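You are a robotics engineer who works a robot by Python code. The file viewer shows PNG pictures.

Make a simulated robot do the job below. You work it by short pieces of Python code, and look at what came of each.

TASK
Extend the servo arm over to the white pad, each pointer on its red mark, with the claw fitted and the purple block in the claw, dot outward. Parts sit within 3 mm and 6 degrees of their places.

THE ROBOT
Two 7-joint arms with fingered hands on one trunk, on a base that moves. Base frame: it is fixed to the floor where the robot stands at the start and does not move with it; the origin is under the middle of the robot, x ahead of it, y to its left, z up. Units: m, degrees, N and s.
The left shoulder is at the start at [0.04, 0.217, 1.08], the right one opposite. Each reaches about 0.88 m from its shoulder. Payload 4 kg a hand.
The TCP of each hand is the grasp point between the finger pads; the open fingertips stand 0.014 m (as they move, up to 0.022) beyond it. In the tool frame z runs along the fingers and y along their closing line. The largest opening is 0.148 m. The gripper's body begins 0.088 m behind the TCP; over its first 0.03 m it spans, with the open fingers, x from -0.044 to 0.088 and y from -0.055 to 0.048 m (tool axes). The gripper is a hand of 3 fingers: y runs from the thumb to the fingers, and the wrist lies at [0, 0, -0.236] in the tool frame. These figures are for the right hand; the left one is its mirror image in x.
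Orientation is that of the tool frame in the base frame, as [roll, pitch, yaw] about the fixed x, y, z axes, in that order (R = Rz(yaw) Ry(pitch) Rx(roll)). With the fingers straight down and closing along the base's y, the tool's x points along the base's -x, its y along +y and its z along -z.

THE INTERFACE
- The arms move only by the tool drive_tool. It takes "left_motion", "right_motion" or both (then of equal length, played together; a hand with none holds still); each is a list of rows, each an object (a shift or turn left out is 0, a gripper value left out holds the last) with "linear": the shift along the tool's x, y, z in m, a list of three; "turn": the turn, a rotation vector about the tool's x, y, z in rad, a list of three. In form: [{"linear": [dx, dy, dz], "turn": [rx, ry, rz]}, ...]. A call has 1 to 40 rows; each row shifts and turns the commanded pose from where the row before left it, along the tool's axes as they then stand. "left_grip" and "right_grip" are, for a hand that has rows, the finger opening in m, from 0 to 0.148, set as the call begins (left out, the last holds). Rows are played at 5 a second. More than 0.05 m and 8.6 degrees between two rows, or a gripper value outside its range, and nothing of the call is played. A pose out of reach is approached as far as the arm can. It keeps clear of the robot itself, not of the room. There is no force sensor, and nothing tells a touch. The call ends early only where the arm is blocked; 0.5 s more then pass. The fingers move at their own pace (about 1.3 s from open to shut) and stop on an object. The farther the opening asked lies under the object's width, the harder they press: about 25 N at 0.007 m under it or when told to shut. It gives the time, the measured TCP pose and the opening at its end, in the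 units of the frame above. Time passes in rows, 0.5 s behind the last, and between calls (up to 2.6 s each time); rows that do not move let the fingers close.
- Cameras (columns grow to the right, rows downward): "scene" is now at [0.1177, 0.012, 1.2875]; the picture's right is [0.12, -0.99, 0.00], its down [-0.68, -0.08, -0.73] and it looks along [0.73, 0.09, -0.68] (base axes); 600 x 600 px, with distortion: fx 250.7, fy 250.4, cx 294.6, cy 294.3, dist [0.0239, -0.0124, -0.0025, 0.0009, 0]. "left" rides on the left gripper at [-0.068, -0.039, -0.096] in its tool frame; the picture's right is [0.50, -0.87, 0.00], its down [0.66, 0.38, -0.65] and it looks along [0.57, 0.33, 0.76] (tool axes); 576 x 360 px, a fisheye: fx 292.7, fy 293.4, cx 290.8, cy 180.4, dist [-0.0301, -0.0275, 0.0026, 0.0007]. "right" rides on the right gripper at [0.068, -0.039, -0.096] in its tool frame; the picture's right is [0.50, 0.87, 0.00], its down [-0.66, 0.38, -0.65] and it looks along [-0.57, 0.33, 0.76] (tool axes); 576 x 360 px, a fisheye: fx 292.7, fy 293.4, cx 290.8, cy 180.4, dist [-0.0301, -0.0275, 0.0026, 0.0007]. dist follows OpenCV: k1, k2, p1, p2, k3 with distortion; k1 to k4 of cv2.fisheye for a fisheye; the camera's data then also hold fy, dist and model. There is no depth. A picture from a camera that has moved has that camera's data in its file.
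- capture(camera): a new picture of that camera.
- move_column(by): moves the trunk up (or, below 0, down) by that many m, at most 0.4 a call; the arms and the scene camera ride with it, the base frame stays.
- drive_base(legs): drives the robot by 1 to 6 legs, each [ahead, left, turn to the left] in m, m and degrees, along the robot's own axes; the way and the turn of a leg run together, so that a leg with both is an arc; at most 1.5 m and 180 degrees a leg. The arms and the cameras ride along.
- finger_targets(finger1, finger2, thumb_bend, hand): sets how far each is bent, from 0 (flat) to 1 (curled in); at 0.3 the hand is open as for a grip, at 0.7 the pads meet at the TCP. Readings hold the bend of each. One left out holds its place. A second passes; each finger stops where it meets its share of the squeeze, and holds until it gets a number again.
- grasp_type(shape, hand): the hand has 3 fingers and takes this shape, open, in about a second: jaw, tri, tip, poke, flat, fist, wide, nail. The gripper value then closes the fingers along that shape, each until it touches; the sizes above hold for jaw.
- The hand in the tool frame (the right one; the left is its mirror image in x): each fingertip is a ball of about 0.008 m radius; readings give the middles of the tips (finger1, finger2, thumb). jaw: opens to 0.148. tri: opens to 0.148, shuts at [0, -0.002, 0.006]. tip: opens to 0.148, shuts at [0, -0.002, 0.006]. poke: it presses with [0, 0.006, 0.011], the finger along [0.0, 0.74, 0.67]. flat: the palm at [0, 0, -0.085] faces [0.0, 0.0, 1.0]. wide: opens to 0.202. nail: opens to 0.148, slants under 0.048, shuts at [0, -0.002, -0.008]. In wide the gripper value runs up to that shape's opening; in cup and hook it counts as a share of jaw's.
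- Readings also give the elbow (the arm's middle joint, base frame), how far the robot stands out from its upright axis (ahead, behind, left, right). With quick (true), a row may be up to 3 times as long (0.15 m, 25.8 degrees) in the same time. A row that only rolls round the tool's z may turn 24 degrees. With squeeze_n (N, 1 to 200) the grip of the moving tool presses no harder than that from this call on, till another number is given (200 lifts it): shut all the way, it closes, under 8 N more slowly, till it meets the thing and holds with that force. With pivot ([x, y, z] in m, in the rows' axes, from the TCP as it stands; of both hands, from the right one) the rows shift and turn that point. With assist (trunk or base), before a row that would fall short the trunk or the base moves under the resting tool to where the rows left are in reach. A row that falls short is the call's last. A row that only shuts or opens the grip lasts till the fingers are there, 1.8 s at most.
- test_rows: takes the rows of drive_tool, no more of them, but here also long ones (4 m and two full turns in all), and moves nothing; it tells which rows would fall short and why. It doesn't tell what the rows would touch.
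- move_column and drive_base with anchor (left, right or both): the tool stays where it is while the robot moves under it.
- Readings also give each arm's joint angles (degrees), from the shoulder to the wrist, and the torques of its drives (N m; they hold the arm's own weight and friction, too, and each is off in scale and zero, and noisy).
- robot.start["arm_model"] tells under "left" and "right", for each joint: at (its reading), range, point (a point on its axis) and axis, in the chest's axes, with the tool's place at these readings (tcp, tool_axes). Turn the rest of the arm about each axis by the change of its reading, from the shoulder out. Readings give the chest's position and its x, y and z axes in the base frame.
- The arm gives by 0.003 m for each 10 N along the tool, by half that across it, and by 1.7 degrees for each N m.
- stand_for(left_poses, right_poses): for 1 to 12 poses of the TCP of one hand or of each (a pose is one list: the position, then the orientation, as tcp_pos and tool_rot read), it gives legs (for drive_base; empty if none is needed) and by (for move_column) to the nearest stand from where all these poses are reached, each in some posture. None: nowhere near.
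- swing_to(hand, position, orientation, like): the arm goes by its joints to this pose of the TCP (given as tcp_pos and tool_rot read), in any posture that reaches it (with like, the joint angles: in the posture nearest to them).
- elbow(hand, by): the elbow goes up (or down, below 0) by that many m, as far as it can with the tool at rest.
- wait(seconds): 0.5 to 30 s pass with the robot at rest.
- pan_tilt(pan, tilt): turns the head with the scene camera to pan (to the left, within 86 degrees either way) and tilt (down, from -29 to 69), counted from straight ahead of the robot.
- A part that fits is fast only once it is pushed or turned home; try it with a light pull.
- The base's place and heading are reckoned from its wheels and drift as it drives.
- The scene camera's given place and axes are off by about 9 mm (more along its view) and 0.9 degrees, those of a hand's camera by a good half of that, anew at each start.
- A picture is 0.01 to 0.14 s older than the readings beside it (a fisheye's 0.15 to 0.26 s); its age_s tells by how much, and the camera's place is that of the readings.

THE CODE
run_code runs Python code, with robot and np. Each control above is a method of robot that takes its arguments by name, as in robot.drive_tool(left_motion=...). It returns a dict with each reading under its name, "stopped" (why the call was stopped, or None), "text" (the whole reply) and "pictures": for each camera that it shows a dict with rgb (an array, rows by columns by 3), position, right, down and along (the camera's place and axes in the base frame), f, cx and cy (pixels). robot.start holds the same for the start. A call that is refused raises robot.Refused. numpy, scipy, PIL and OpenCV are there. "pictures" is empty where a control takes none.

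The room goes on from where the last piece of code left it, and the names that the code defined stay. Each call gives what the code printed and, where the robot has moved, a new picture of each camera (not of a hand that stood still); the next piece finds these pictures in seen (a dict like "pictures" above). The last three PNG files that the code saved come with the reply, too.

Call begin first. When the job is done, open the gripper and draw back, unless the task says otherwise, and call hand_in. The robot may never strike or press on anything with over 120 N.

Request:
begin()

```text
The code runs in /workdir/runs/start0.
time_s: 0.0
left_tcp_pos: [0.4958, 0.3181, 1.0387]
left_tool_rot: [-179.9, -0.1, 180.0]
left_width: 0.1485
left_shape: jaw
left_bend: [0.3, 0.3, 0.3]
left_fingertips: [[-0.0718, 0.0411, 0.0058], [0.0709, 0.0406, 0.0061], [-0.0006, -0.0818, 0.0061]]
left_joint angles: [116.9, 49.3, -95.2, 89.6, -121.4, 133.0, -97.2]
left_joint torques: [16.65, -4.8, 6.32, -1.27, -0.18, 0.02, 0.28]
left_elbow: [0.2718, 0.4732, 1.1984]
right_tcp_pos: [0.4387, -0.11, 1.0431]
right_tool_rot: [179.9, -0.1, 179.9]
right_width: 0.1479
right_shape: jaw
right_bend: [0.3, 0.3, 0.3]
right_fingertips: [[0.0712, 0.0408, 0.0059], [-0.0715, 0.0409, 0.0059], [-0.0001, -0.0815, 0.006]]
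right_joint angles: [111.4, 28.9, -81.6, 102.6, -114.2, 129.9, 120.9]
right_joint torques: [15.14, -1.08, 4.59, -1.44, 0.0, 0.09, -0.03]
right_elbow: [0.3514, -0.3678, 1.2088]
trunk travel left (down, up): [-0.25, 0.256]
robot x, y, heading: [0.0026, -0.0016, -0.1]
stands out: [0.591, 0.276, 0.545, 0.431]
chest position: [0.0052, 0.0002, 1.0802]
chest axes: [[1.0, 0.0, -0.0045], [0.0, 1.0, -0.0008], [0.0045, 0.0008, 1.0]]
head pan, tilt: [6.8, 42.7]
at 0 s; pictures: scene, right, left
```

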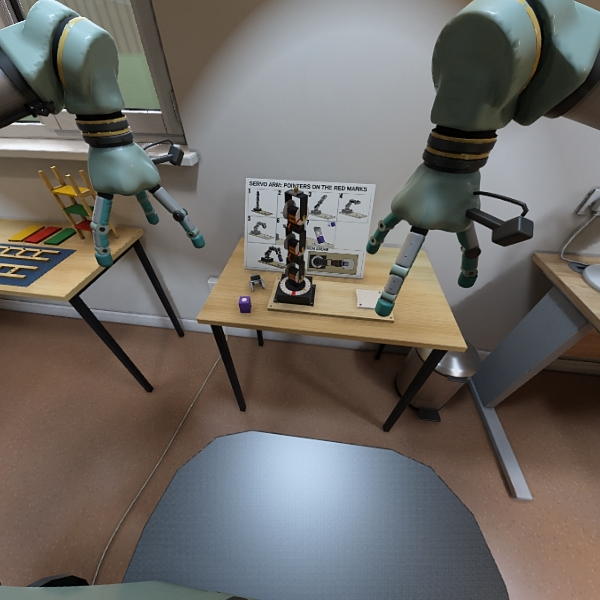

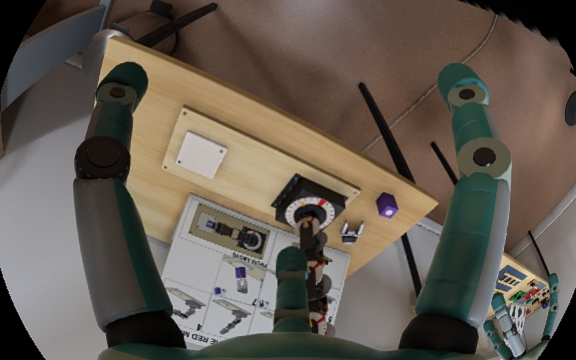

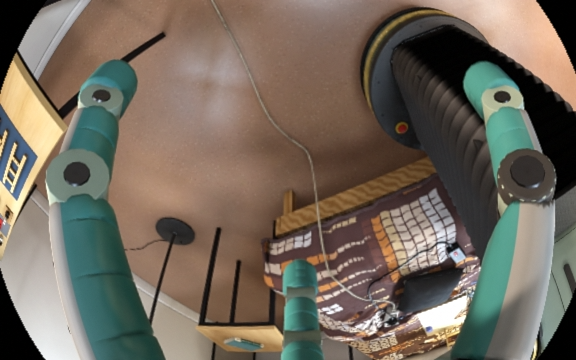

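```python
import cv2, json
from PIL import Image
s=robot.start
print(s.keys())
for k,v in s['pictures'].items():
    print(k,{a:(b if a!='rgb' else b.shape) for a,b in v.items()})
print(s['arm_model'])
def crop(p,box,sc,name):
    im=Image.fromarray(p['rgb'] if isinstance(p,dict) else p).crop(box)
    im=im.resize((int(im.width*sc),int(im.height*sc)),Image.LANCZOS); im.save(name)
crop(s['pictures']['scene'],(220,165,410,335),6,'a.png')
crop(s['pictures']['right'],(150,90,420,360),4,'b.png')
```

```text
dict_keys(['stopped', 'text', 'time_s', 'left_tcp_pos', 'left_tool_rot', 'left_width', 'left_shape', 'left_bend', 'left_fingertips', 'left_joint angles', 'left_joint torques', 'left_elbow', 'right_tcp_pos', 'right_tool_rot', 'right_width', 'right_shape', 'right_bend', 'right_fingertips', 'right_joint angles', 'right_joint torques', 'right_elbow', 'trunk travel left (down, up)', 'robot x, y, heading', 'stands out', 'chest position', 'chest axes', 'head pan, tilt', 'pictures', 'arm_model'])
scene {'position': array([0.1177, 0.012 , 1.2875]), 'right': array([ 1.188e-01, -9.929e-01,  2.000e-04]), 'down': array([-0.6761, -0.0811, -0.7323]), 'along': array([ 0.7272,  0.0868, -0.681 ]), 'f': 250.7, 'cx': 294.6, 'cy': 294.3, 'fy': 250.4, 'dist': array([ 0.0239, -0.0124, -0.0025,  0.0009,  0.    ]), 'model': 'radial', 'age_s': 0.045, 'rgb': (600, 600, 3)}
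right {'position': array([ 0.3712, -0.1479,  1.1406]), 'right': array([-4.984e-01,  8.670e-01,  7.000e-04]), 'down': array([0.6562, 0.3767, 0.6539]), 'along': array([ 0.5666,  0.3263, -0.7566]), 'f': 292.7, 'cx': 290.8, 'cy': 180.4, 'fy': 293.4, 'dist': array([-0.0301, -0.0275,  0.0026,  0.0007]), 'model': 'fisheye', 'age_s': 0.181, 'rgb': (360, 576, 3)}
left {'position': array([0.5668, 0.2791, 1.1352]), 'right': array([-0.5006, -0.8656,  0.0015]), 'down': array([-0.6533,  0.3789,  0.6554]), 'along': array([-0.5679,  0.3272, -0.7553]), 'f': 292.7, 'cx': 290.8, 'cy': 180.4, 'fy': 293.4, 'dist': array([-0.0301, -0.0275,  0.0026,  0.0007]), 'model': 'fisheye', 'age_s': 0.225, 'rgb': (360, 576, 3)}
{'left': {'at': [116.94, 49.32, -95.19, 89.56, -121.43, 132.99, -97.19], 'range': [[-66.0, 170.0], [-23.0, 147.0], [-147.0, 147.0], [2.0, 144.0], [-164.0, 164.0], [-164.0, 164.0], [-172.0, 172.0]], 'point': [[0.0351, 0.1456, 0.0011], [0.0351, 0.2157, 0.0012], [0.0987, 0.2988, 0.0339], [0.2683, 0.4731, 0.1182], [0.3494, 0.4388, 0.1508], [0.4849, 0.3172, 0.2011], [0.4853, 0.3173, 0.1461]], 'axis': [[0.0, -1.0, -0.0008], [-0.4571, -0.0007, 0.8894], [-0.5798, -0.7581, -0.2986], [0.3942, 0.0597, -0.9171], [-0.7175, 0.6436, -0.2665], [-0.1126, 0.8587, 0.4999], [-0.0081, -0.0008, 1.0]], 'slides': [False, False, False, False, False, False, False], 'tcp': [0.4868, 0.3174, -0.0346], 'tool_axes': [[-1.0, -0.0002, -0.0081], [-0.0002, 1.0, 0.0008], [0.0081, 0.0008, -1.0]]}, 'right': {'at': [111.36, 28.91, -81.65, 102.55, -114.2, 129.94, 120.92], 'range': [[-66.0, 170.0], [-23.0, 147.0], [-147.0, 147.0], [2.0, 144.0], [-164.0, 164.0], [-164.0, 164.0], [-172.0, 172.0]], 'point': [[0.0351, -0.1473, 0.0009], [0.0351, -0.2174, 0.0008], [0.1243, -0.2704, 0.0361], [0.3441, -0.368, 0.1279], [0.3888, -0.2921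, 0.1602], [0.4275, -0.1126, 0.2045], [0.4279, -0.1125, 0.1495]], 'axis': [[0.0, -1.0, -0.0008], [0.3685, 0.0007, -0.9296], [0.8138, -0.4837, 0.3222], [-0.4299, -0.1279, 0.8938], [0.2049, 0.9503, 0.2345], [-0.4395, 0.745, -0.5019], [0.0071, 0.002, -1.0]], 'slides': [False, False, False, False, False, False, False], 'tcp': [0.4291, -0.1122, -0.0312], 'tool_axes': [[-1.0, 0.0026, -0.0071], [0.0026, 1.0, 0.002], [0.0071, 0.002, -1.0]]}}
at 0 s; pictures: a.png, b.png
```

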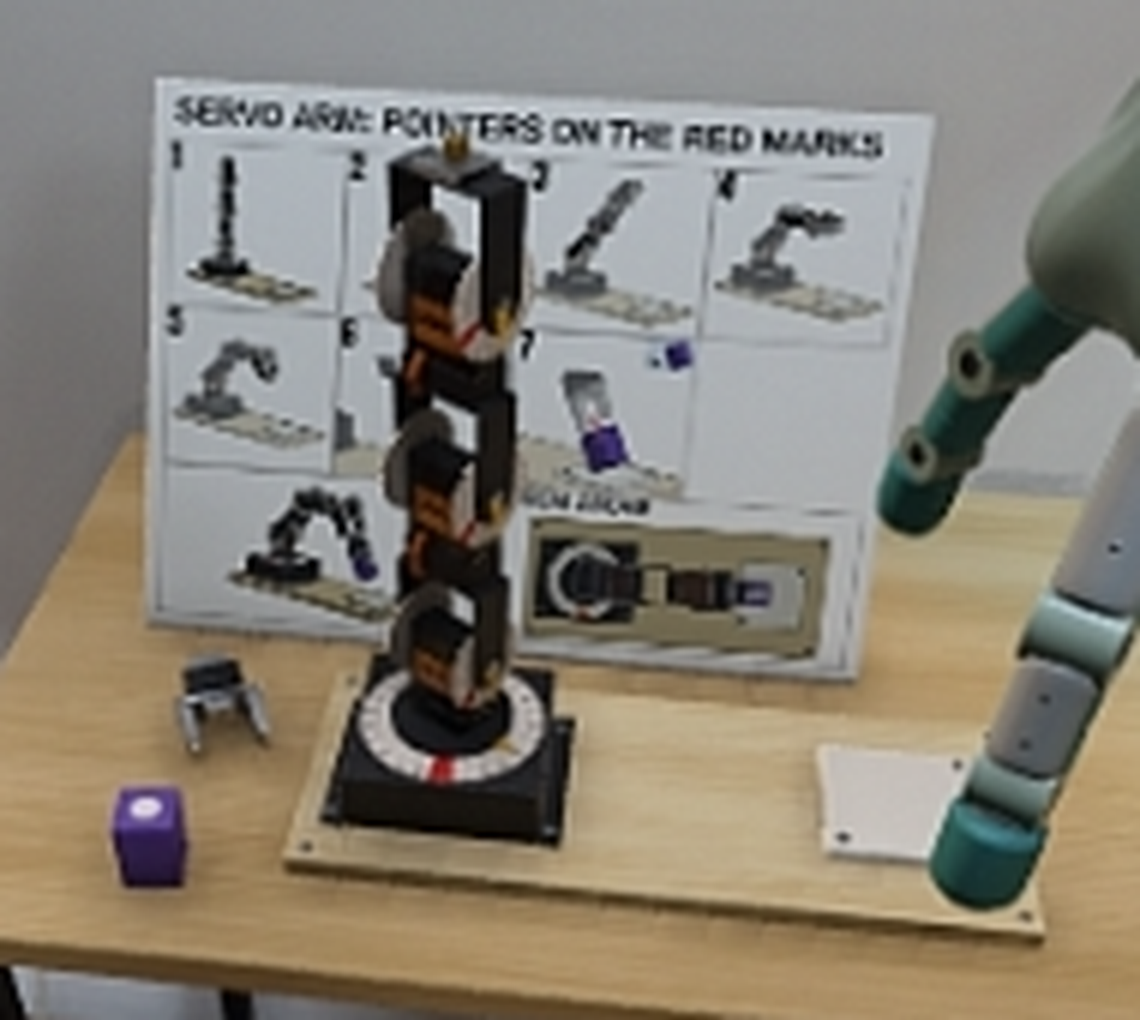

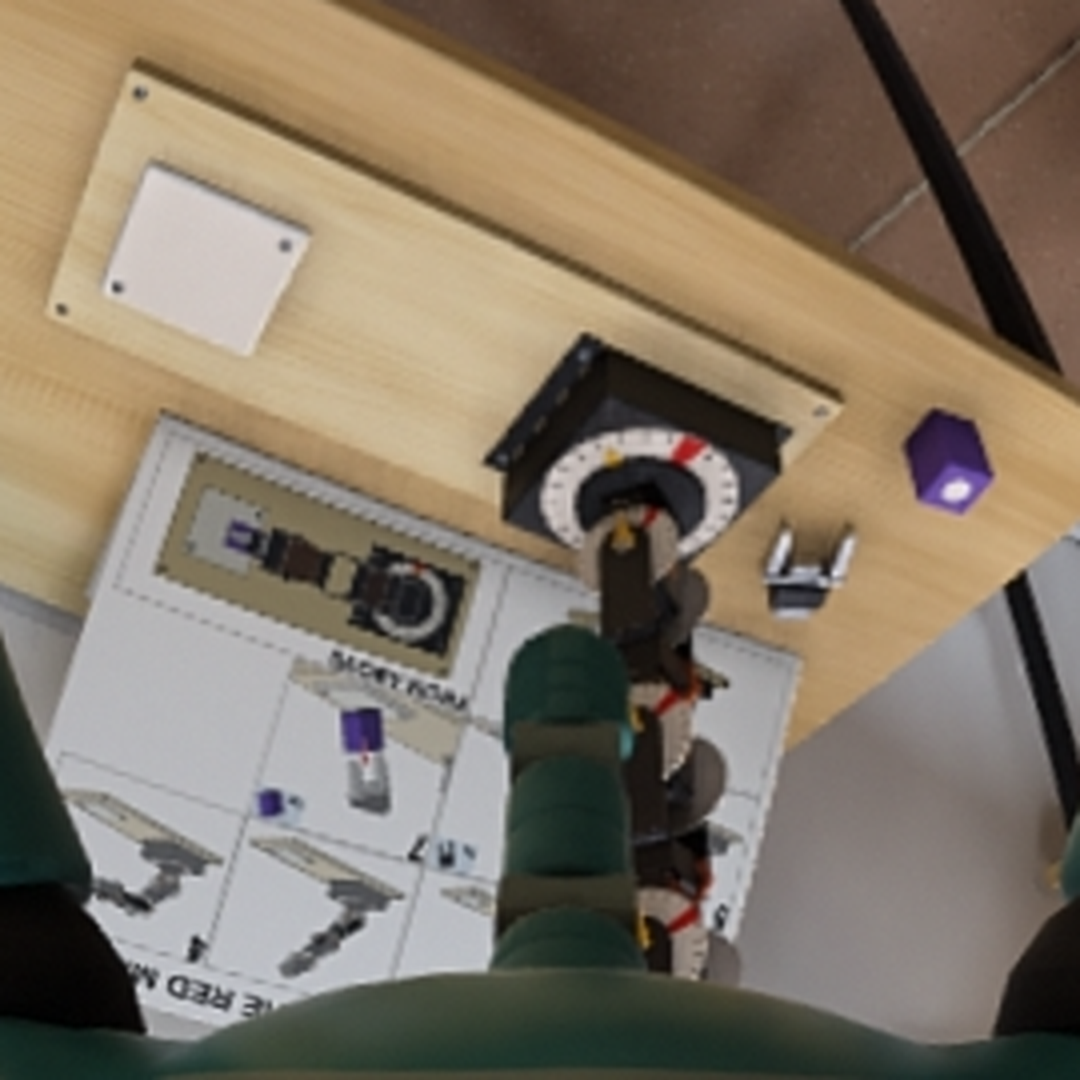

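```python
from scipy.spatial.transform import Rotation as Rot
np.set_printoptions(precision=4,suppress=True)
def Kmat(p): return np.array([[p['f'],0,p['cx']],[0,p['fy'],p['cy']],[0,0,1.]])
def camR(p): return np.stack([p['right'],p['down'],p['along']],1)
def ray(p,uv):
    pt=np.array(uv,float).reshape(1,1,2)
    if p['model']=='fisheye':
        x=(uv[0]-p['cx'])/p['f']; y=(uv[1]-p['cy'])/p['fy']; td=np.hypot(x,y); th=td; k=p['dist']
        for _ in range(30):
            f=th*(1+k[0]*th**2+k[1]*th**4+k[2]*th**6+k[3]*th**8)-td
            df=1+3*k[0]*th**2+5*k[1]*th**4+7*k[2]*th**6+9*k[3]*th**8
            th-=f/df
        d=np.array([np.sin(th)*x/max(td,1e-9),np.sin(th)*y/max(td,1e-9),np.cos(th)])
    else:
        n=cv2.undistortPoints(pt,Kmat(p),np.array(p['dist']))[0,0]; d=np.array([n[0],n[1],1.])
    d=camR(p)@d
    return np.array(p['position']),d/np.linalg.norm(d)
def proj(p,X):
    X=np.atleast_2d(np.array(X,float)); c=(X-p['position'])@camR(p); k=p['dist']
    if p['model']=='fisheye':
        r=np.hypot(c[:,0],c[:,1]); th=np.arctan2(r,c[:,2]); td=th*(1+k[0]*th**2+k[1]*th**4+k[2]*th**6+k[3]*th**8)
        r=np.maximum(r,1e-12)
        return np.stack([p['f']*td*c[:,0]/r+p['cx'],p['fy']*td*c[:,1]/r+p['cy']],1)
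    x=c[:,0]/c[:,2];y=c[:,1]/c[:,2];r2=x*x+y*y; rad=1+k[0]*r2+k[1]*r2**2+k[4]*r2**3
    xd=x*rad+2*k[2]*x*y+k[3]*(r2+2*x*x); yd=y*rad+k[2]*(r2+2*y*y)+2*k[3]*x*y
    return np.stack([p['f']*xd+p['cx'],p['fy']*yd+p['cy']],1)
def tri(obs):
    A=np.zeros((3,3));b=np.zeros(3)
    for p,uv in obs:
        o,d=ray(p,uv);M=np.eye(3)-np.outer(d,d);A+=M;b+=M@o
    X=np.linalg.solve(A,b)
    return X,[round(float(np.linalg.norm(proj(p,X)[0]-uv)),1) for p,uv in obs]
def onz(p,uv,z):
    o,d=ray(p,uv); return o+d*(z-o[2])/d[2]
S0=s['pictures']['scene'];R0=s['pictures']['right']
def a_(x,y): return (220+x/6-.5,165+y/6-.5)
def b_(x,y): return (150+x/4-.5,90+y/4-.5)
for n,pa,pb in [('dot',(146,806),(957,489)),('screwFL',(306,846),(821,411)),('screwFR',(1026,915),(140,93)),('padFL',(843,836),(286,245)),('padBR',(958,765),(117,287)),('red',(442,769),(688,450)),('ptr',(505,745),(613,457))]:
    print(n,*tri([(S0,a_(*pa)),(R0,b_(*pb))]))
```

```text
dot [0.63   0.224  0.7672] [1.4, 2.1]
screwFL [0.6382 0.147  0.7417] [0.9, 1.5]
screwFR [ 0.6065 -0.1912  0.7762] [0.9, 1.6]
padFL [ 0.6463 -0.1144  0.7754] [0.1, 0.2]
padBR [ 0.6891 -0.1703  0.7886] [0.1, 0.2]
red [0.6595 0.0801 0.7823] [1.0, 1.8]
ptr [0.6743 0.0504 0.7883] [1.0, 1.8]
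at 0 s; pictures: none, as the robot has not moved
```

```python
for n,uv in [('tabFL',(197,320)),('tabFR',(467,348)),('tabBR',(425,250)),('tabBL',(241,237)),('sheetBL',a_(148,624)),('sheetBR',a_(858,682)),('block',a_(152,884)),('claw',a_(222,700)),('tab2 corner',(68,297)),('tab2 back',(143,231)),('tab3',(531,254))]:
    print(n,onz(S0,uv,0.745))
c=onz(S0,a_(452,715),0.785);print('disc',c)
o,d=ray(S0,a_(457,135)); print('top',o+d*(c[0]-o[0])/d[0])
for n,pa,pb in [('sheetBL',(148,624),(799,655)),('sheetBR',(858,682),(163,413)),('tabFL',None,None)]:
    if pa: print(n,*tri([(S0,a_(*pa)),(R0,b_(*pb))]))
print(tri([(S0,(197,320)),(R0,(438,204))]),tri([(S0,(467,348)),(R0,(108,38))]))
```

```text
tabFL [0.5563 0.345  0.745 ]
tabFR [ 0.5476 -0.381   0.745 ]
tabBR [ 1.0073 -0.3915  0.745 ]
tabBL [1.0209 0.3465 0.745 ]
sheetBL [0.8098 0.2759 0.745 ]
sheetBR [ 0.8044 -0.1387  0.745 ]
block [0.6038 0.2181 0.745 ]
claw [0.7462 0.2162 0.745 ]
tab2 corner [0.5987 0.7784 0.745 ]
tab2 back [1.0157 0.7775 0.745 ]
tab3 [ 1.0217 -0.7767  0.745 ]
disc [0.7022 0.0811 0.785 ]
top [0.7022 0.0795 1.0748]
sheetBL [0.8223 0.2807 0.7285] [1.5, 2.1]
sheetBR [ 0.7646 -0.1312  0.7738] [0.7, 1.3]
(array([0.581 , 0.3635, 0.7164]), [0.4, 0.5]) (array([ 0.5596, -0.3802,  0.733 ]), [4.4, 4.8])
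at 0 s; pictures: none, as the robot has not moved
```

```python
from scipy.spatial.transform import Slerp
ST={'r':s}
PICS={}
def upd(r):
    if 'left_tcp_pos' in r: ST['r']=r
    if r.get('stopped'): print('STOPPED:',r['stopped'])
    return r
def cur(h):
    r=ST['r']; return np.array(r[h+'_tcp_pos']),Rot.from_euler('xyz',r[h+'_tool_rot'],degrees=True)
def rows_for(p0,R0_,wps,step=0.03,astep=7.):
    rows=[];p=np.array(p0,float);R=R0_
    for (p1,R1) in wps:
        p1=np.array(p1,float)
        if R1 is None:R1=R
        rv=(R.inv()*R1).as_rotvec()
        n=max(1,int(np.ceil(np.linalg.norm(p1-p)/step-1e-6)),int(np.ceil(np.degrees(np.linalg.norm(rv))/astep-1e-6)))
        dp=(p1-p)/n
        for i in range(n):
            rows.append({'linear':[float(x) for x in R.inv().apply(dp)],'turn':[float(x) for x in rv/n]})
            R=R*Rot.from_rotvec(rv/n)
        p=p1;R=R1
    return rows
def show(h):
    r=ST['r'];print(h,r[h+'_tcp_pos'],r[h+'_tool_rot'],'w',r[h+'_width'],'J',r[h+'_joint angles'],'el',r[h+'_elbow'])
def path(h,wps,grip=None,step=0.03,astep=7.,quiet=False,start=None,**kw):
    p,R=start if start is not None else cur(h)
    rows=rows_for(p,R,wps,step,astep)
    for i in range(0,len(rows),40):
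        a={h+'_motion':rows[i:i+40]}
        if grip is not None:a[h+'_grip']=grip
        r=upd(robot.drive_tool(**a,**kw))
        if r.get('stopped'):break
    if not quiet:show(h)
    return r
def goto(h,p,R=None,**kw): return path(h,[(p,R)],**kw)
def test(h,wps):
    p,R=cur(h); rows=rows_for(p,R,wps,10,1000)
    print(robot.test_rows(**{h+'_motion':rows})['text'])
def eul(R): return [float(x) for x in R.as_euler('xyz',degrees=True)]
def Rzy(z,y):
    z=np.array(z,float);z/=np.linalg.norm(z);y=np.array(y,float);y=y-z*(y@z);y/=np.linalg.norm(y)
    return Rot.from_matrix(np.stack([np.cross(y,z),y,z],1))
def cap(c,name=None):
    r=robot.capture(camera=c);p=r['pictures'][c]
    if name:PICS[name]=p
    return p
r=upd(robot.move_column(by=0.10));show('left');show('right')
r=upd(robot.drive_base(legs=[[0.17,0.0,0]]));print(r['text'])
```

```text
left [0.4976, 0.3191, 1.1365] [-179.8, -0.1, 180.0] w 0.1485 J [117.1, 49.3, -95.3, 89.5, -121.4, 133.1, -97.3] el [0.2744, 0.4707, 1.2987]
right [0.4391, -0.1106, 1.1421] [179.9, -0.2, 179.8] w 0.1479 J [111.5, 28.8, -81.6, 102.4, -114.2, 130.1, 120.8] el [0.3497, -0.368, 1.306]
time_s: 4.1
left_tcp_pos: [0.6694, 0.3192, 1.1366]
left_tool_rot: [-179.9, -0.3, -179.9]
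left_width: 0.1485
left_shape: jaw
left_bend: [0.3, 0.3, 0.3]
left_fingertips: [[-0.0718, 0.0411, 0.0058], [0.0709, 0.0406, 0.0061], [-0.0006, -0.0818, 0.0061]]
left_joint angles: [117.2, 49.2, -95.4, 89.3, -121.4, 133.2, -97.5]
left_joint torques: [17.4, -4.3, 6.65, -1.28, -0.17, 0.15, 0.33]
left_elbow: [0.4452, 0.4744, 1.2952]
right_tcp_pos: [0.612, -0.1106, 1.1418]
right_tool_rot: [-180.0, -0.3, 179.9]
right_width: 0.1479
right_shape: jaw
right_bend: [0.3, 0.3, 0.3]
right_fingertips: [[0.0712, 0.0408, 0.0059], [-0.0715, 0.0409, 0.0059], [-0.0001, -0.0815, 0.006]]
right_joint angles: [111.5, 28.8, -81.7, 102.3, -114.1, 130.2, 120.6]
right_joint torques: [15.96, -0.24, 4.74, -1.16, 0.18, 0.23, -0.01]
right_elbow: [0.5208, -0.3688, 1.3026]
trunk travel left (down, up): [-0.348, 0.158]
robot x, y, heading: [0.1702, 0.0, -0.1]
stands out: [0.593, 0.276, 0.545, 0.431]
chest position: [0.177, -0.0004, 1.1762]
chest axes: [[1.0, 0.0011, -0.0061], [-0.0011, 1.0, -0.0008], [0.0061, 0.0008, 1.0]]
head pan, tilt: [6.8, 42.7]
at 4 s; pictures: scene, right, left
```

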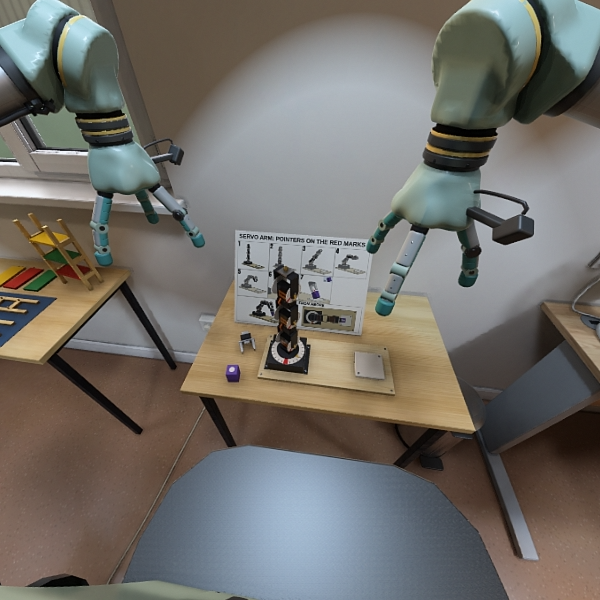

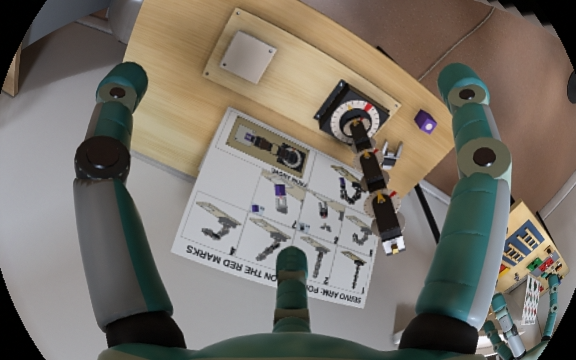

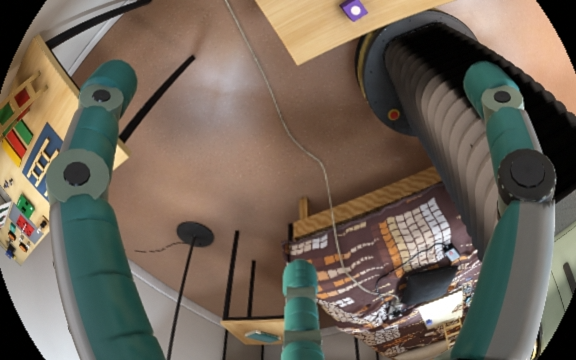

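```python
PICS['S1']=seen['scene'];PICS['R1']=seen['right'];PICS['S0']=S0;PICS['R0']=R0
a=np.radians(25)
Rv=Rzy([np.sin(a),0,-np.cos(a)],[0,1,0])
test('right',[([0.70,-0.06,0.93],Rv)])
r=goto('right',[0.70,-0.06,0.93],Rv)
p=cap('right','R2')
Image.fromarray(p['rgb'][::-1,::-1]).resize((1728,1080),Image.LANCZOS).save('a.png')
```

```text
every row is in reach
right fingertips at the last pose, as now bent (base frame): [[0.635, -0.02, 0.896], [0.763, -0.02, 0.956], [0.699, -0.143, 0.926]]
right [0.6958, -0.0615, 0.9312] [180.0, 25.3, 179.9] w 0.1479 J [87.3, 24.2, -92.4, 113.1, -152.7, 106.1, 146.6] el [0.556, -0.338, 1.159]
at 7 s; pictures: scene, right, a.png
```

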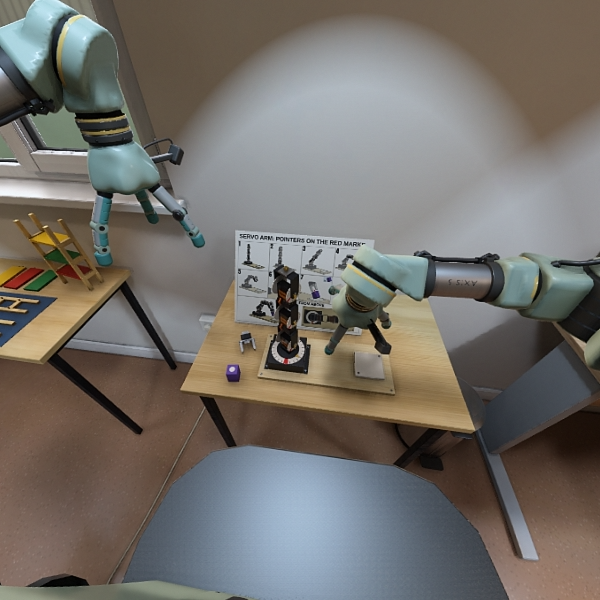

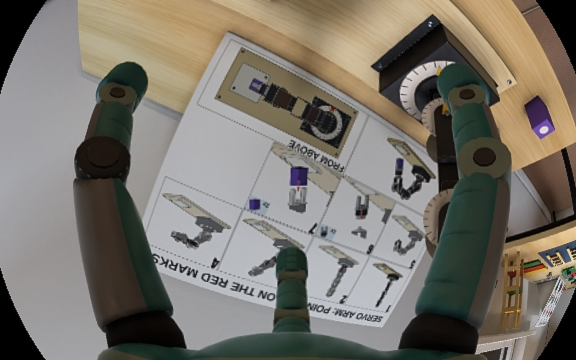

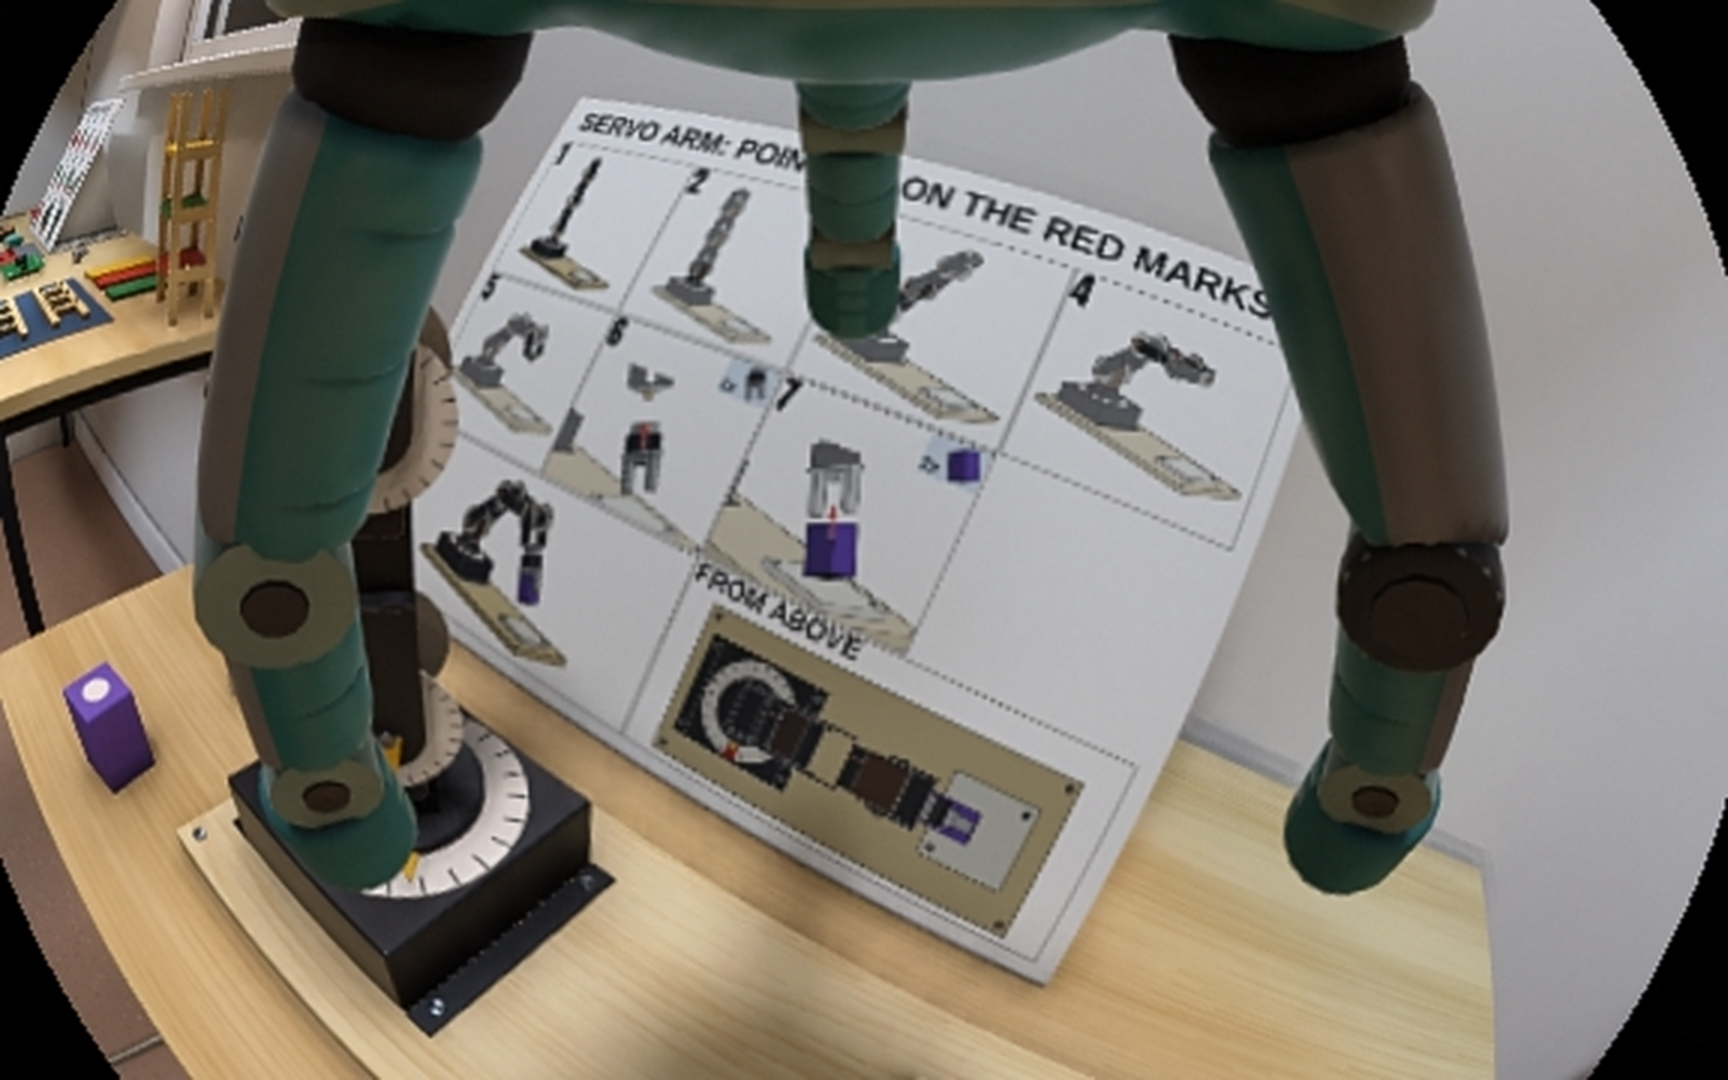

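```python
def view(p,target,fov=30,size=900,up=(0,0,1),name=None,ret=False):
    # virtual pinhole view from the camera's place toward target
    z=np.array(target,float)-p['position'];z/=np.linalg.norm(z)
    x=np.cross(z,up);x/=np.linalg.norm(x);y=np.cross(z,x)
    f=size/2/np.tan(np.radians(fov/2))
    u,v=np.meshgrid(np.arange(size),np.arange(size))
    D=((u-size/2)/f)[...,None]*x+((v-size/2)/f)[...,None]*y+z
    uv=proj(p,p['position']+D.reshape(-1,3)).reshape(size,size,2).astype(np.float32)
    im=cv2.remap(p['rgb'],uv[...,0],uv[...,1],cv2.INTER_CUBIC)
    V=dict(position=np.array(p['position']),right=x,down=y,along=z,f=f,fy=f,cx=size/2,cy=size/2,dist=np.zeros(5),model='radial',rgb=im,src=p)
    if name:Image.fromarray(im).save(name)
    return V
def gam(im,g=0.6): return (255*(im/255.)**g).astype(np.uint8)
p=PICS['R2']
o,d=ray(p,(325,195));V=view(p,o+d,fov=34,size=1100,name='a.png')
o,d=ray(p,(285,105));V=view(p,o+d,fov=34,size=1100,name='b.png')
```

```text
at 7 s; pictures: a.png, b.png
```

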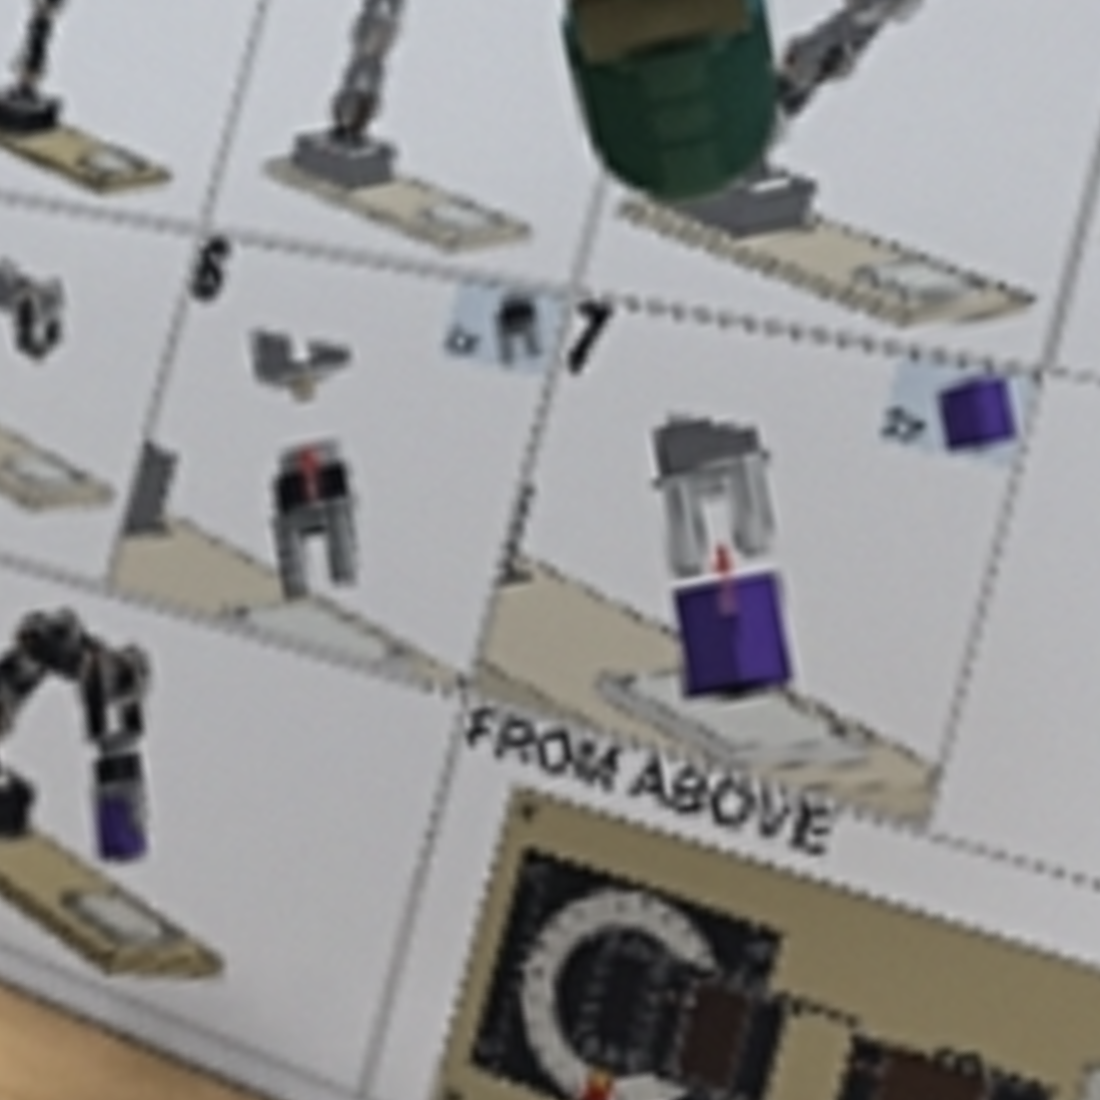

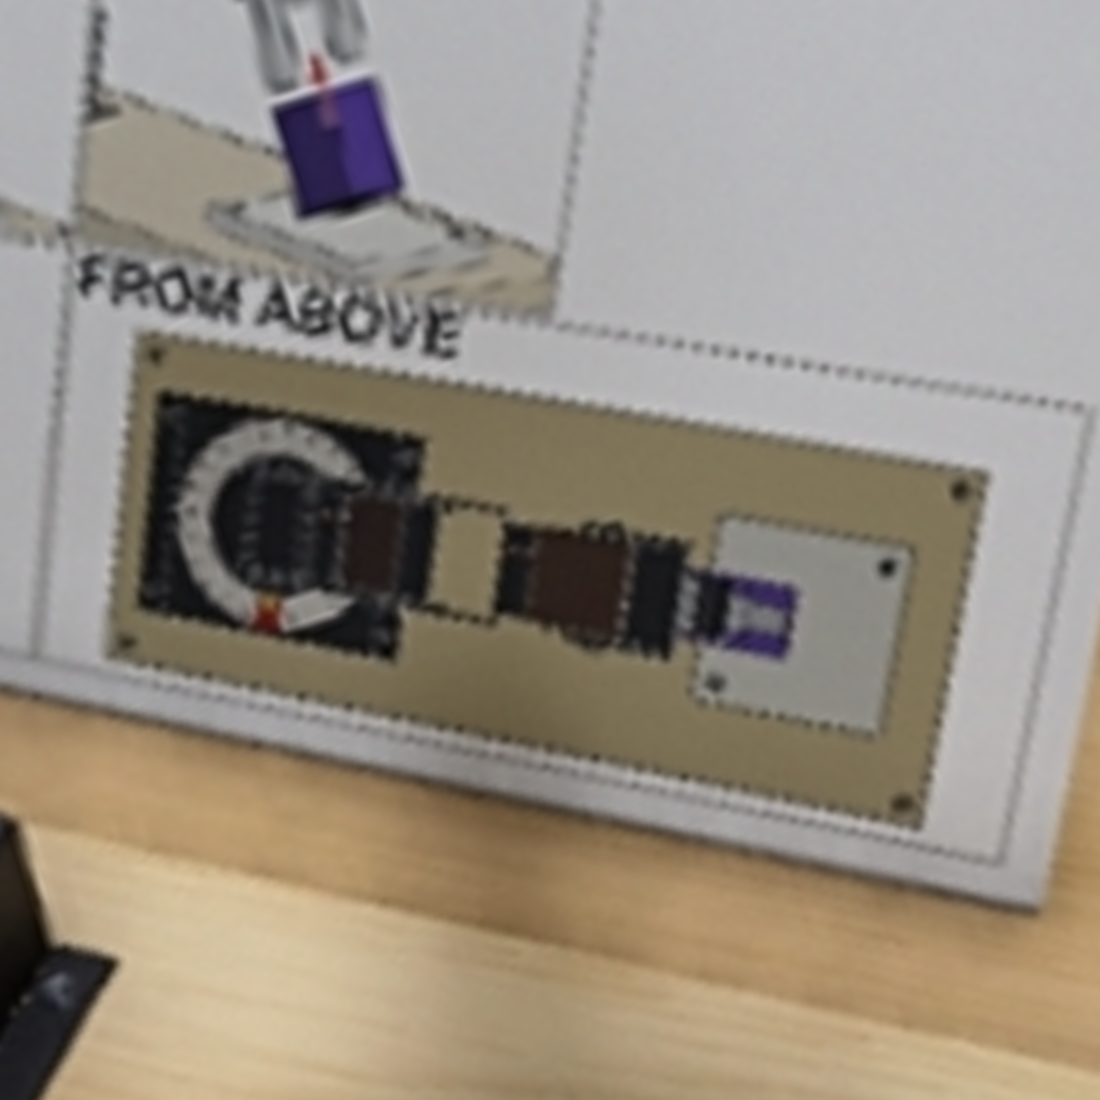

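```python
CAMT={'right':np.array([0.068,-0.039,-0.096]),'left':np.array([-0.068,-0.039,-0.096])}
def camRt(h):
    sx=1 if h=='right' else -1
    al=-CAMT[h]/np.linalg.norm(CAMT[h]); ri=np.array([0.5,0.866*sx,0]);ri-=al*(ri@al);ri/=np.linalg.norm(ri)
    return np.stack([ri,np.cross(al,ri),al],1)
def look(h,target,dirv,dist,roll=180):
    # roll 0: upright picture, 180: upside down (hand above the camera)
    z=np.array(dirv,float);z/=np.linalg.norm(z)
    x=np.cross(z,[0,0,1.]);x/=np.linalg.norm(x);y=np.cross(z,x)
    Rc=np.stack([x,y,z],1)@Rot.from_euler('z',roll,degrees=True).as_matrix()
    R=Rot.from_matrix(Rc@camRt(h).T)
    pc=np.array(target)-z*dist
    return pc-R.apply(CAMT[h]),R
P,R=look('right',[0.70,0.08,0.92],[0.72,0.69,-0.1],0.27,180)
print(P,eul(R),R.as_matrix())
test('right',[([0.62,-0.08,0.95],None),(P,R)])
```

```text
[ 0.5951 -0.0206  0.9346] [153.3921654075917, 37.78535067291835, -175.373162150755] [[-0.7877 -0.3456  0.5099]
 [-0.0638  0.869   0.4906]
 [-0.6127  0.354  -0.7066]]
right hand would fall short: row 2 (row 2: joint 5, 7 at its end (1 is at the shoulder); short by 0.013 m and 6.0 degrees; another posture of the arm reaches the last pose; with assist the robot looks for a place from which the rows are in reach)
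right fingertips at the last pose, as now bent (base frame): [[0.529, 0.013, 0.902], [0.641, 0.023, 0.989], [0.627, -0.089, 0.902]]
at 7 s; pictures: scene
```

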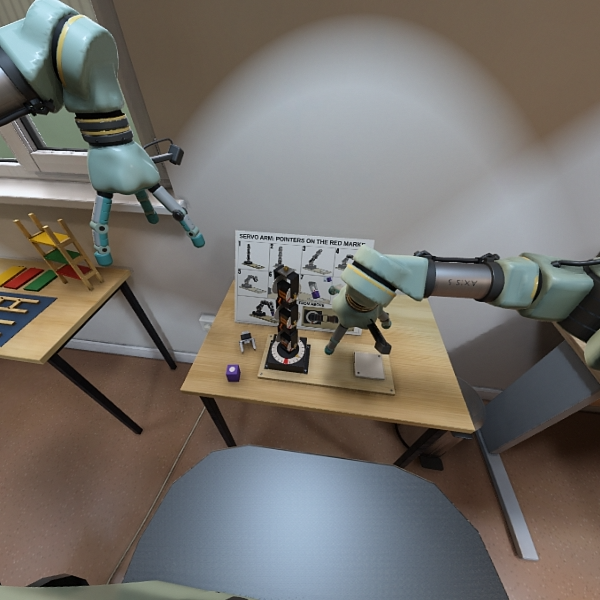

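```python
from scipy.optimize import least_squares
AM=s['arm_model']
def rotm(ax,a):
    x,y,z=ax;c=np.cos(a);s_=np.sin(a);C=1-c
    return np.array([[c+x*x*C,x*y*C-z*s_,x*z*C+y*s_],[y*x*C+z*s_,c+y*y*C,y*z*C-x*s_],[z*x*C-y*s_,z*y*C+x*s_,c+z*z*C]])
AMn={h:dict(at=np.array(AM[h]['at']),pt=np.array(AM[h]['point']),ax=np.array(AM[h]['axis'])/np.linalg.norm(AM[h]['axis'],axis=1)[:,None],tcp=np.array(AM[h]['tcp']),T=Rot.from_matrix(np.array(AM[h]['tool_axes']).T).as_matrix(),rg=np.array(AM[h]['range'])) for h in AM}
def chest(dz=0):
    r=ST['r'];return np.array(r['chest position'])+[0,0,dz],np.array(r['chest axes']).T
def fk(h,q,dz=0,full=False):
    m=AMn[h];t,R=chest(dz);pts=[];axs=[]
    for i in range(7):
        pts.append(R@m['pt'][i]+t);axs.append(R@m['ax'][i])
        Ri=rotm(m['ax'][i],np.radians(q[i]-m['at'][i]))
        t=t+R@(m['pt'][i]-Ri@m['pt'][i]);R=R@Ri
    if full:return R@m['tcp']+t,R@m['T'],np.array(pts),np.array(axs)
    return R@m['tcp']+t,R@m['T']
def ik(h,P,R,q0,dz=0,w=0.0,it=80):
    m=AMn[h];q=np.array(q0,float);Rm=R.as_matrix();lo=m['rg'][:,0]+1;hi=m['rg'][:,1]-1
    for k in range(it):
        p,Rc,pts,axs=fk(h,q,dz,True)
        e=np.r_[np.array(P)-p,0.25*Rot.from_matrix(Rm@Rc.T).as_rotvec()]
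        J=np.r_[np.cross(axs,p-pts).T,0.25*axs.T]
        Ji=J.T@np.linalg.inv(J@J.T+1e-4*np.eye(6))
        dq=Ji@e
        if w and k<it-10:
            mid=(lo+hi)/2;g=-((q-mid)/((hi-lo)/2))**5
            dq+=(np.eye(7)-Ji@J)@g*w
        n=np.abs(dq).max()
        if n>0.4:dq*=0.4/n
        q=np.clip(q+np.degrees(dq),lo,hi)
        if not w and np.linalg.norm(e)<2e-4:break
    return q,np.linalg.norm(e)
def margin(h,q): m=AMn[h];return float(np.min(np.minimum(q-m['rg'][:,0],m['rg'][:,1]-q)))
rng=np.random.default_rng(0)
def iks(h,P,R,dz=0,n=25,pr=True):
    m=AMn[h];out=[]
    for i in range(n):
        q0=ST['r'][h+'_joint angles'] if i==0 else rng.uniform(m['rg'][:,0],m['rg'][:,1])
        q,e=ik(h,P,R,q0,dz,w=0.3)
        if e<1e-3 and all(np.abs(q-o).max()>25 for o in out):out.append(q)
    out.sort(key=lambda q:-margin(h,q))
    if pr:
        for q in out: print('  q',q.round(0),'margin %.0f'%margin(h,q),'elbow',fk(h,q,dz,True)[2][3].round(2))
    return out
for h in ['left','right']:
    p_,R_=fk(h,ST['r'][h+'_joint angles']);print(p_,cur(h)[0],np.degrees((Rot.from_matrix(R_)*cur(h)[1].inv()).as_rotvec()))
for roll in [180,135,90,0,-90,-135]:
    P,R=look('right',[0.70,0.08,0.92],[0.72,0.69,-0.1],0.27,roll);print(roll,P,R.as_matrix()[:,2]);iks('right',P,R)
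```

```text
[0.6608 0.3176 1.1413] [0.6663 0.3189 1.1377] [-0.0714 -0.2228  0.0108]
[ 0.691  -0.0621  0.9342] [ 0.6958 -0.0615  0.9312] [ 0.0203 -0.1072  0.0289]
180 [ 0.5951 -0.0206  0.9346] [ 0.5099  0.4906 -0.7066]
  q [ 57.  35. -70. 140.  67. -98.  20.] margin 4 elbow [ 0.48 -0.4   1.01]
135 [ 0.5951 -0.0206  0.9346] [ 0.8329  0.1801 -0.5233]
90 [ 0.5951 -0.0206  0.9346] [ 0.994   0.0765 -0.0787]
  q [ 10.  13. -65. 133.  96.  91.  53.] margin 11 elbow [ 0.29 -0.27  0.82]
  q [ 12.  14. -67. 133. -29. -94. -70.] margin 11 elbow [ 0.3  -0.28  0.83]
0 [ 0.5951 -0.0206  0.9346] [0.603  0.5759 0.552 ]
  q [  5.  26. -47. 104.  17.  42. 101.] margin 40 elbow [ 0.26 -0.36  0.84]
  q [ 24.  35. -77. 104.  43.  62.  71.] margin 40 elbow [ 0.35 -0.4   0.89]
  q [ 28.  35. -83. 104. -99. -66. -77.] margin 40 elbow [ 0.36 -0.4   0.9 ]
  q [-10.  -8.  -3. 104. 139. -58.  18.] margin 15 elbow [ 0.17 -0.16  0.82]
-90 [ 0.5951 -0.0206  0.9346] [ 0.1189  0.99   -0.0759]
  q [ 14.  22. -16. 110. 120. -76.  -3.] margin 34 elbow [ 0.32 -0.35  0.85]
  q [ 16.  26. -20. 110. -98.  71. 135.] margin 34 elbow [ 0.33 -0.37  0.86]
  q [ 45.  49. -72. 110. -36.  29. 110.] margin 34 elbow [ 0.4  -0.47  1.  ]
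  q [ 58.  50. -90. 110.  -6.  26.  84.] margin 34 elbow [ 0.43 -0.48  1.04]
  q [  76.   47. -117.  110. -131.  -32. -116.] margin 30 elbow [ 0.47 -0.47  1.1 ]
-135 [ 0.5951 -0.0206  0.9346] [ 0.2142  0.8261 -0.5213]
  q [ 46.  45. -57. 126.  87. -55.   1.] margin 18 elbow [ 0.42 -0.46  1.  ]
  q [  30.   32.  -32.  126. -132.   81.  135.] margin 18 elbow [ 0.39 -0.4   0.92]
  q [  92.   46. -119.  126. -142.   12. -151.] margin 18 elbow [ 0.48 -0.46  1.17]
  q [  53.   48.  -67.  126. -120.   47.  157.] margin 15 elbow [ 0.43 -0.47  1.03]
at 7 s; pictures: none, as the robot has not moved
```

```python
P,R=look('right',[0.70,0.08,0.92],[0.66,0.72,-0.15],0.27,-125)
print(P,R.as_matrix())
test('right',[([0.66,-0.08,0.95],None),(P,R)])
```

```text
[ 0.6024 -0.0264  0.9422] [[-0.98    0.1732  0.0977]
 [ 0.1676  0.4551  0.8745]
 [ 0.107   0.8735 -0.475 ]]
every row is in reach
right fingertips at the last pose, as now bent (base frame): [[0.541, 0.009, 0.983], [0.68, -0.014, 0.968], [0.589, -0.059, 0.868]]
at 7 s; pictures: scene
```

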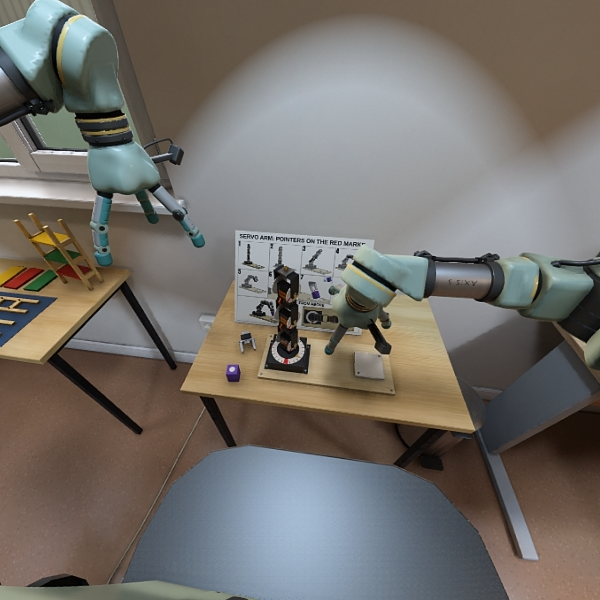

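```python
r=path('right',[([0.66,-0.08,0.95],None),(P,R)])
p=cap('right','R3');PICS['S3']=cap('scene')
V=view(p,[0.70,0.08,0.92],fov=72,size=1200,name='a.png')
```

```text
right [0.6021, -0.0274, 0.943] [118.5, -6.4, 170.2] w 0.1479 J [43.6, 43.9, -51.0, 119.1, -105.7, 59.3, 141.3] el [0.4143, -0.4549, 0.992]
at 11 s; pictures: scene, right, a.png
```

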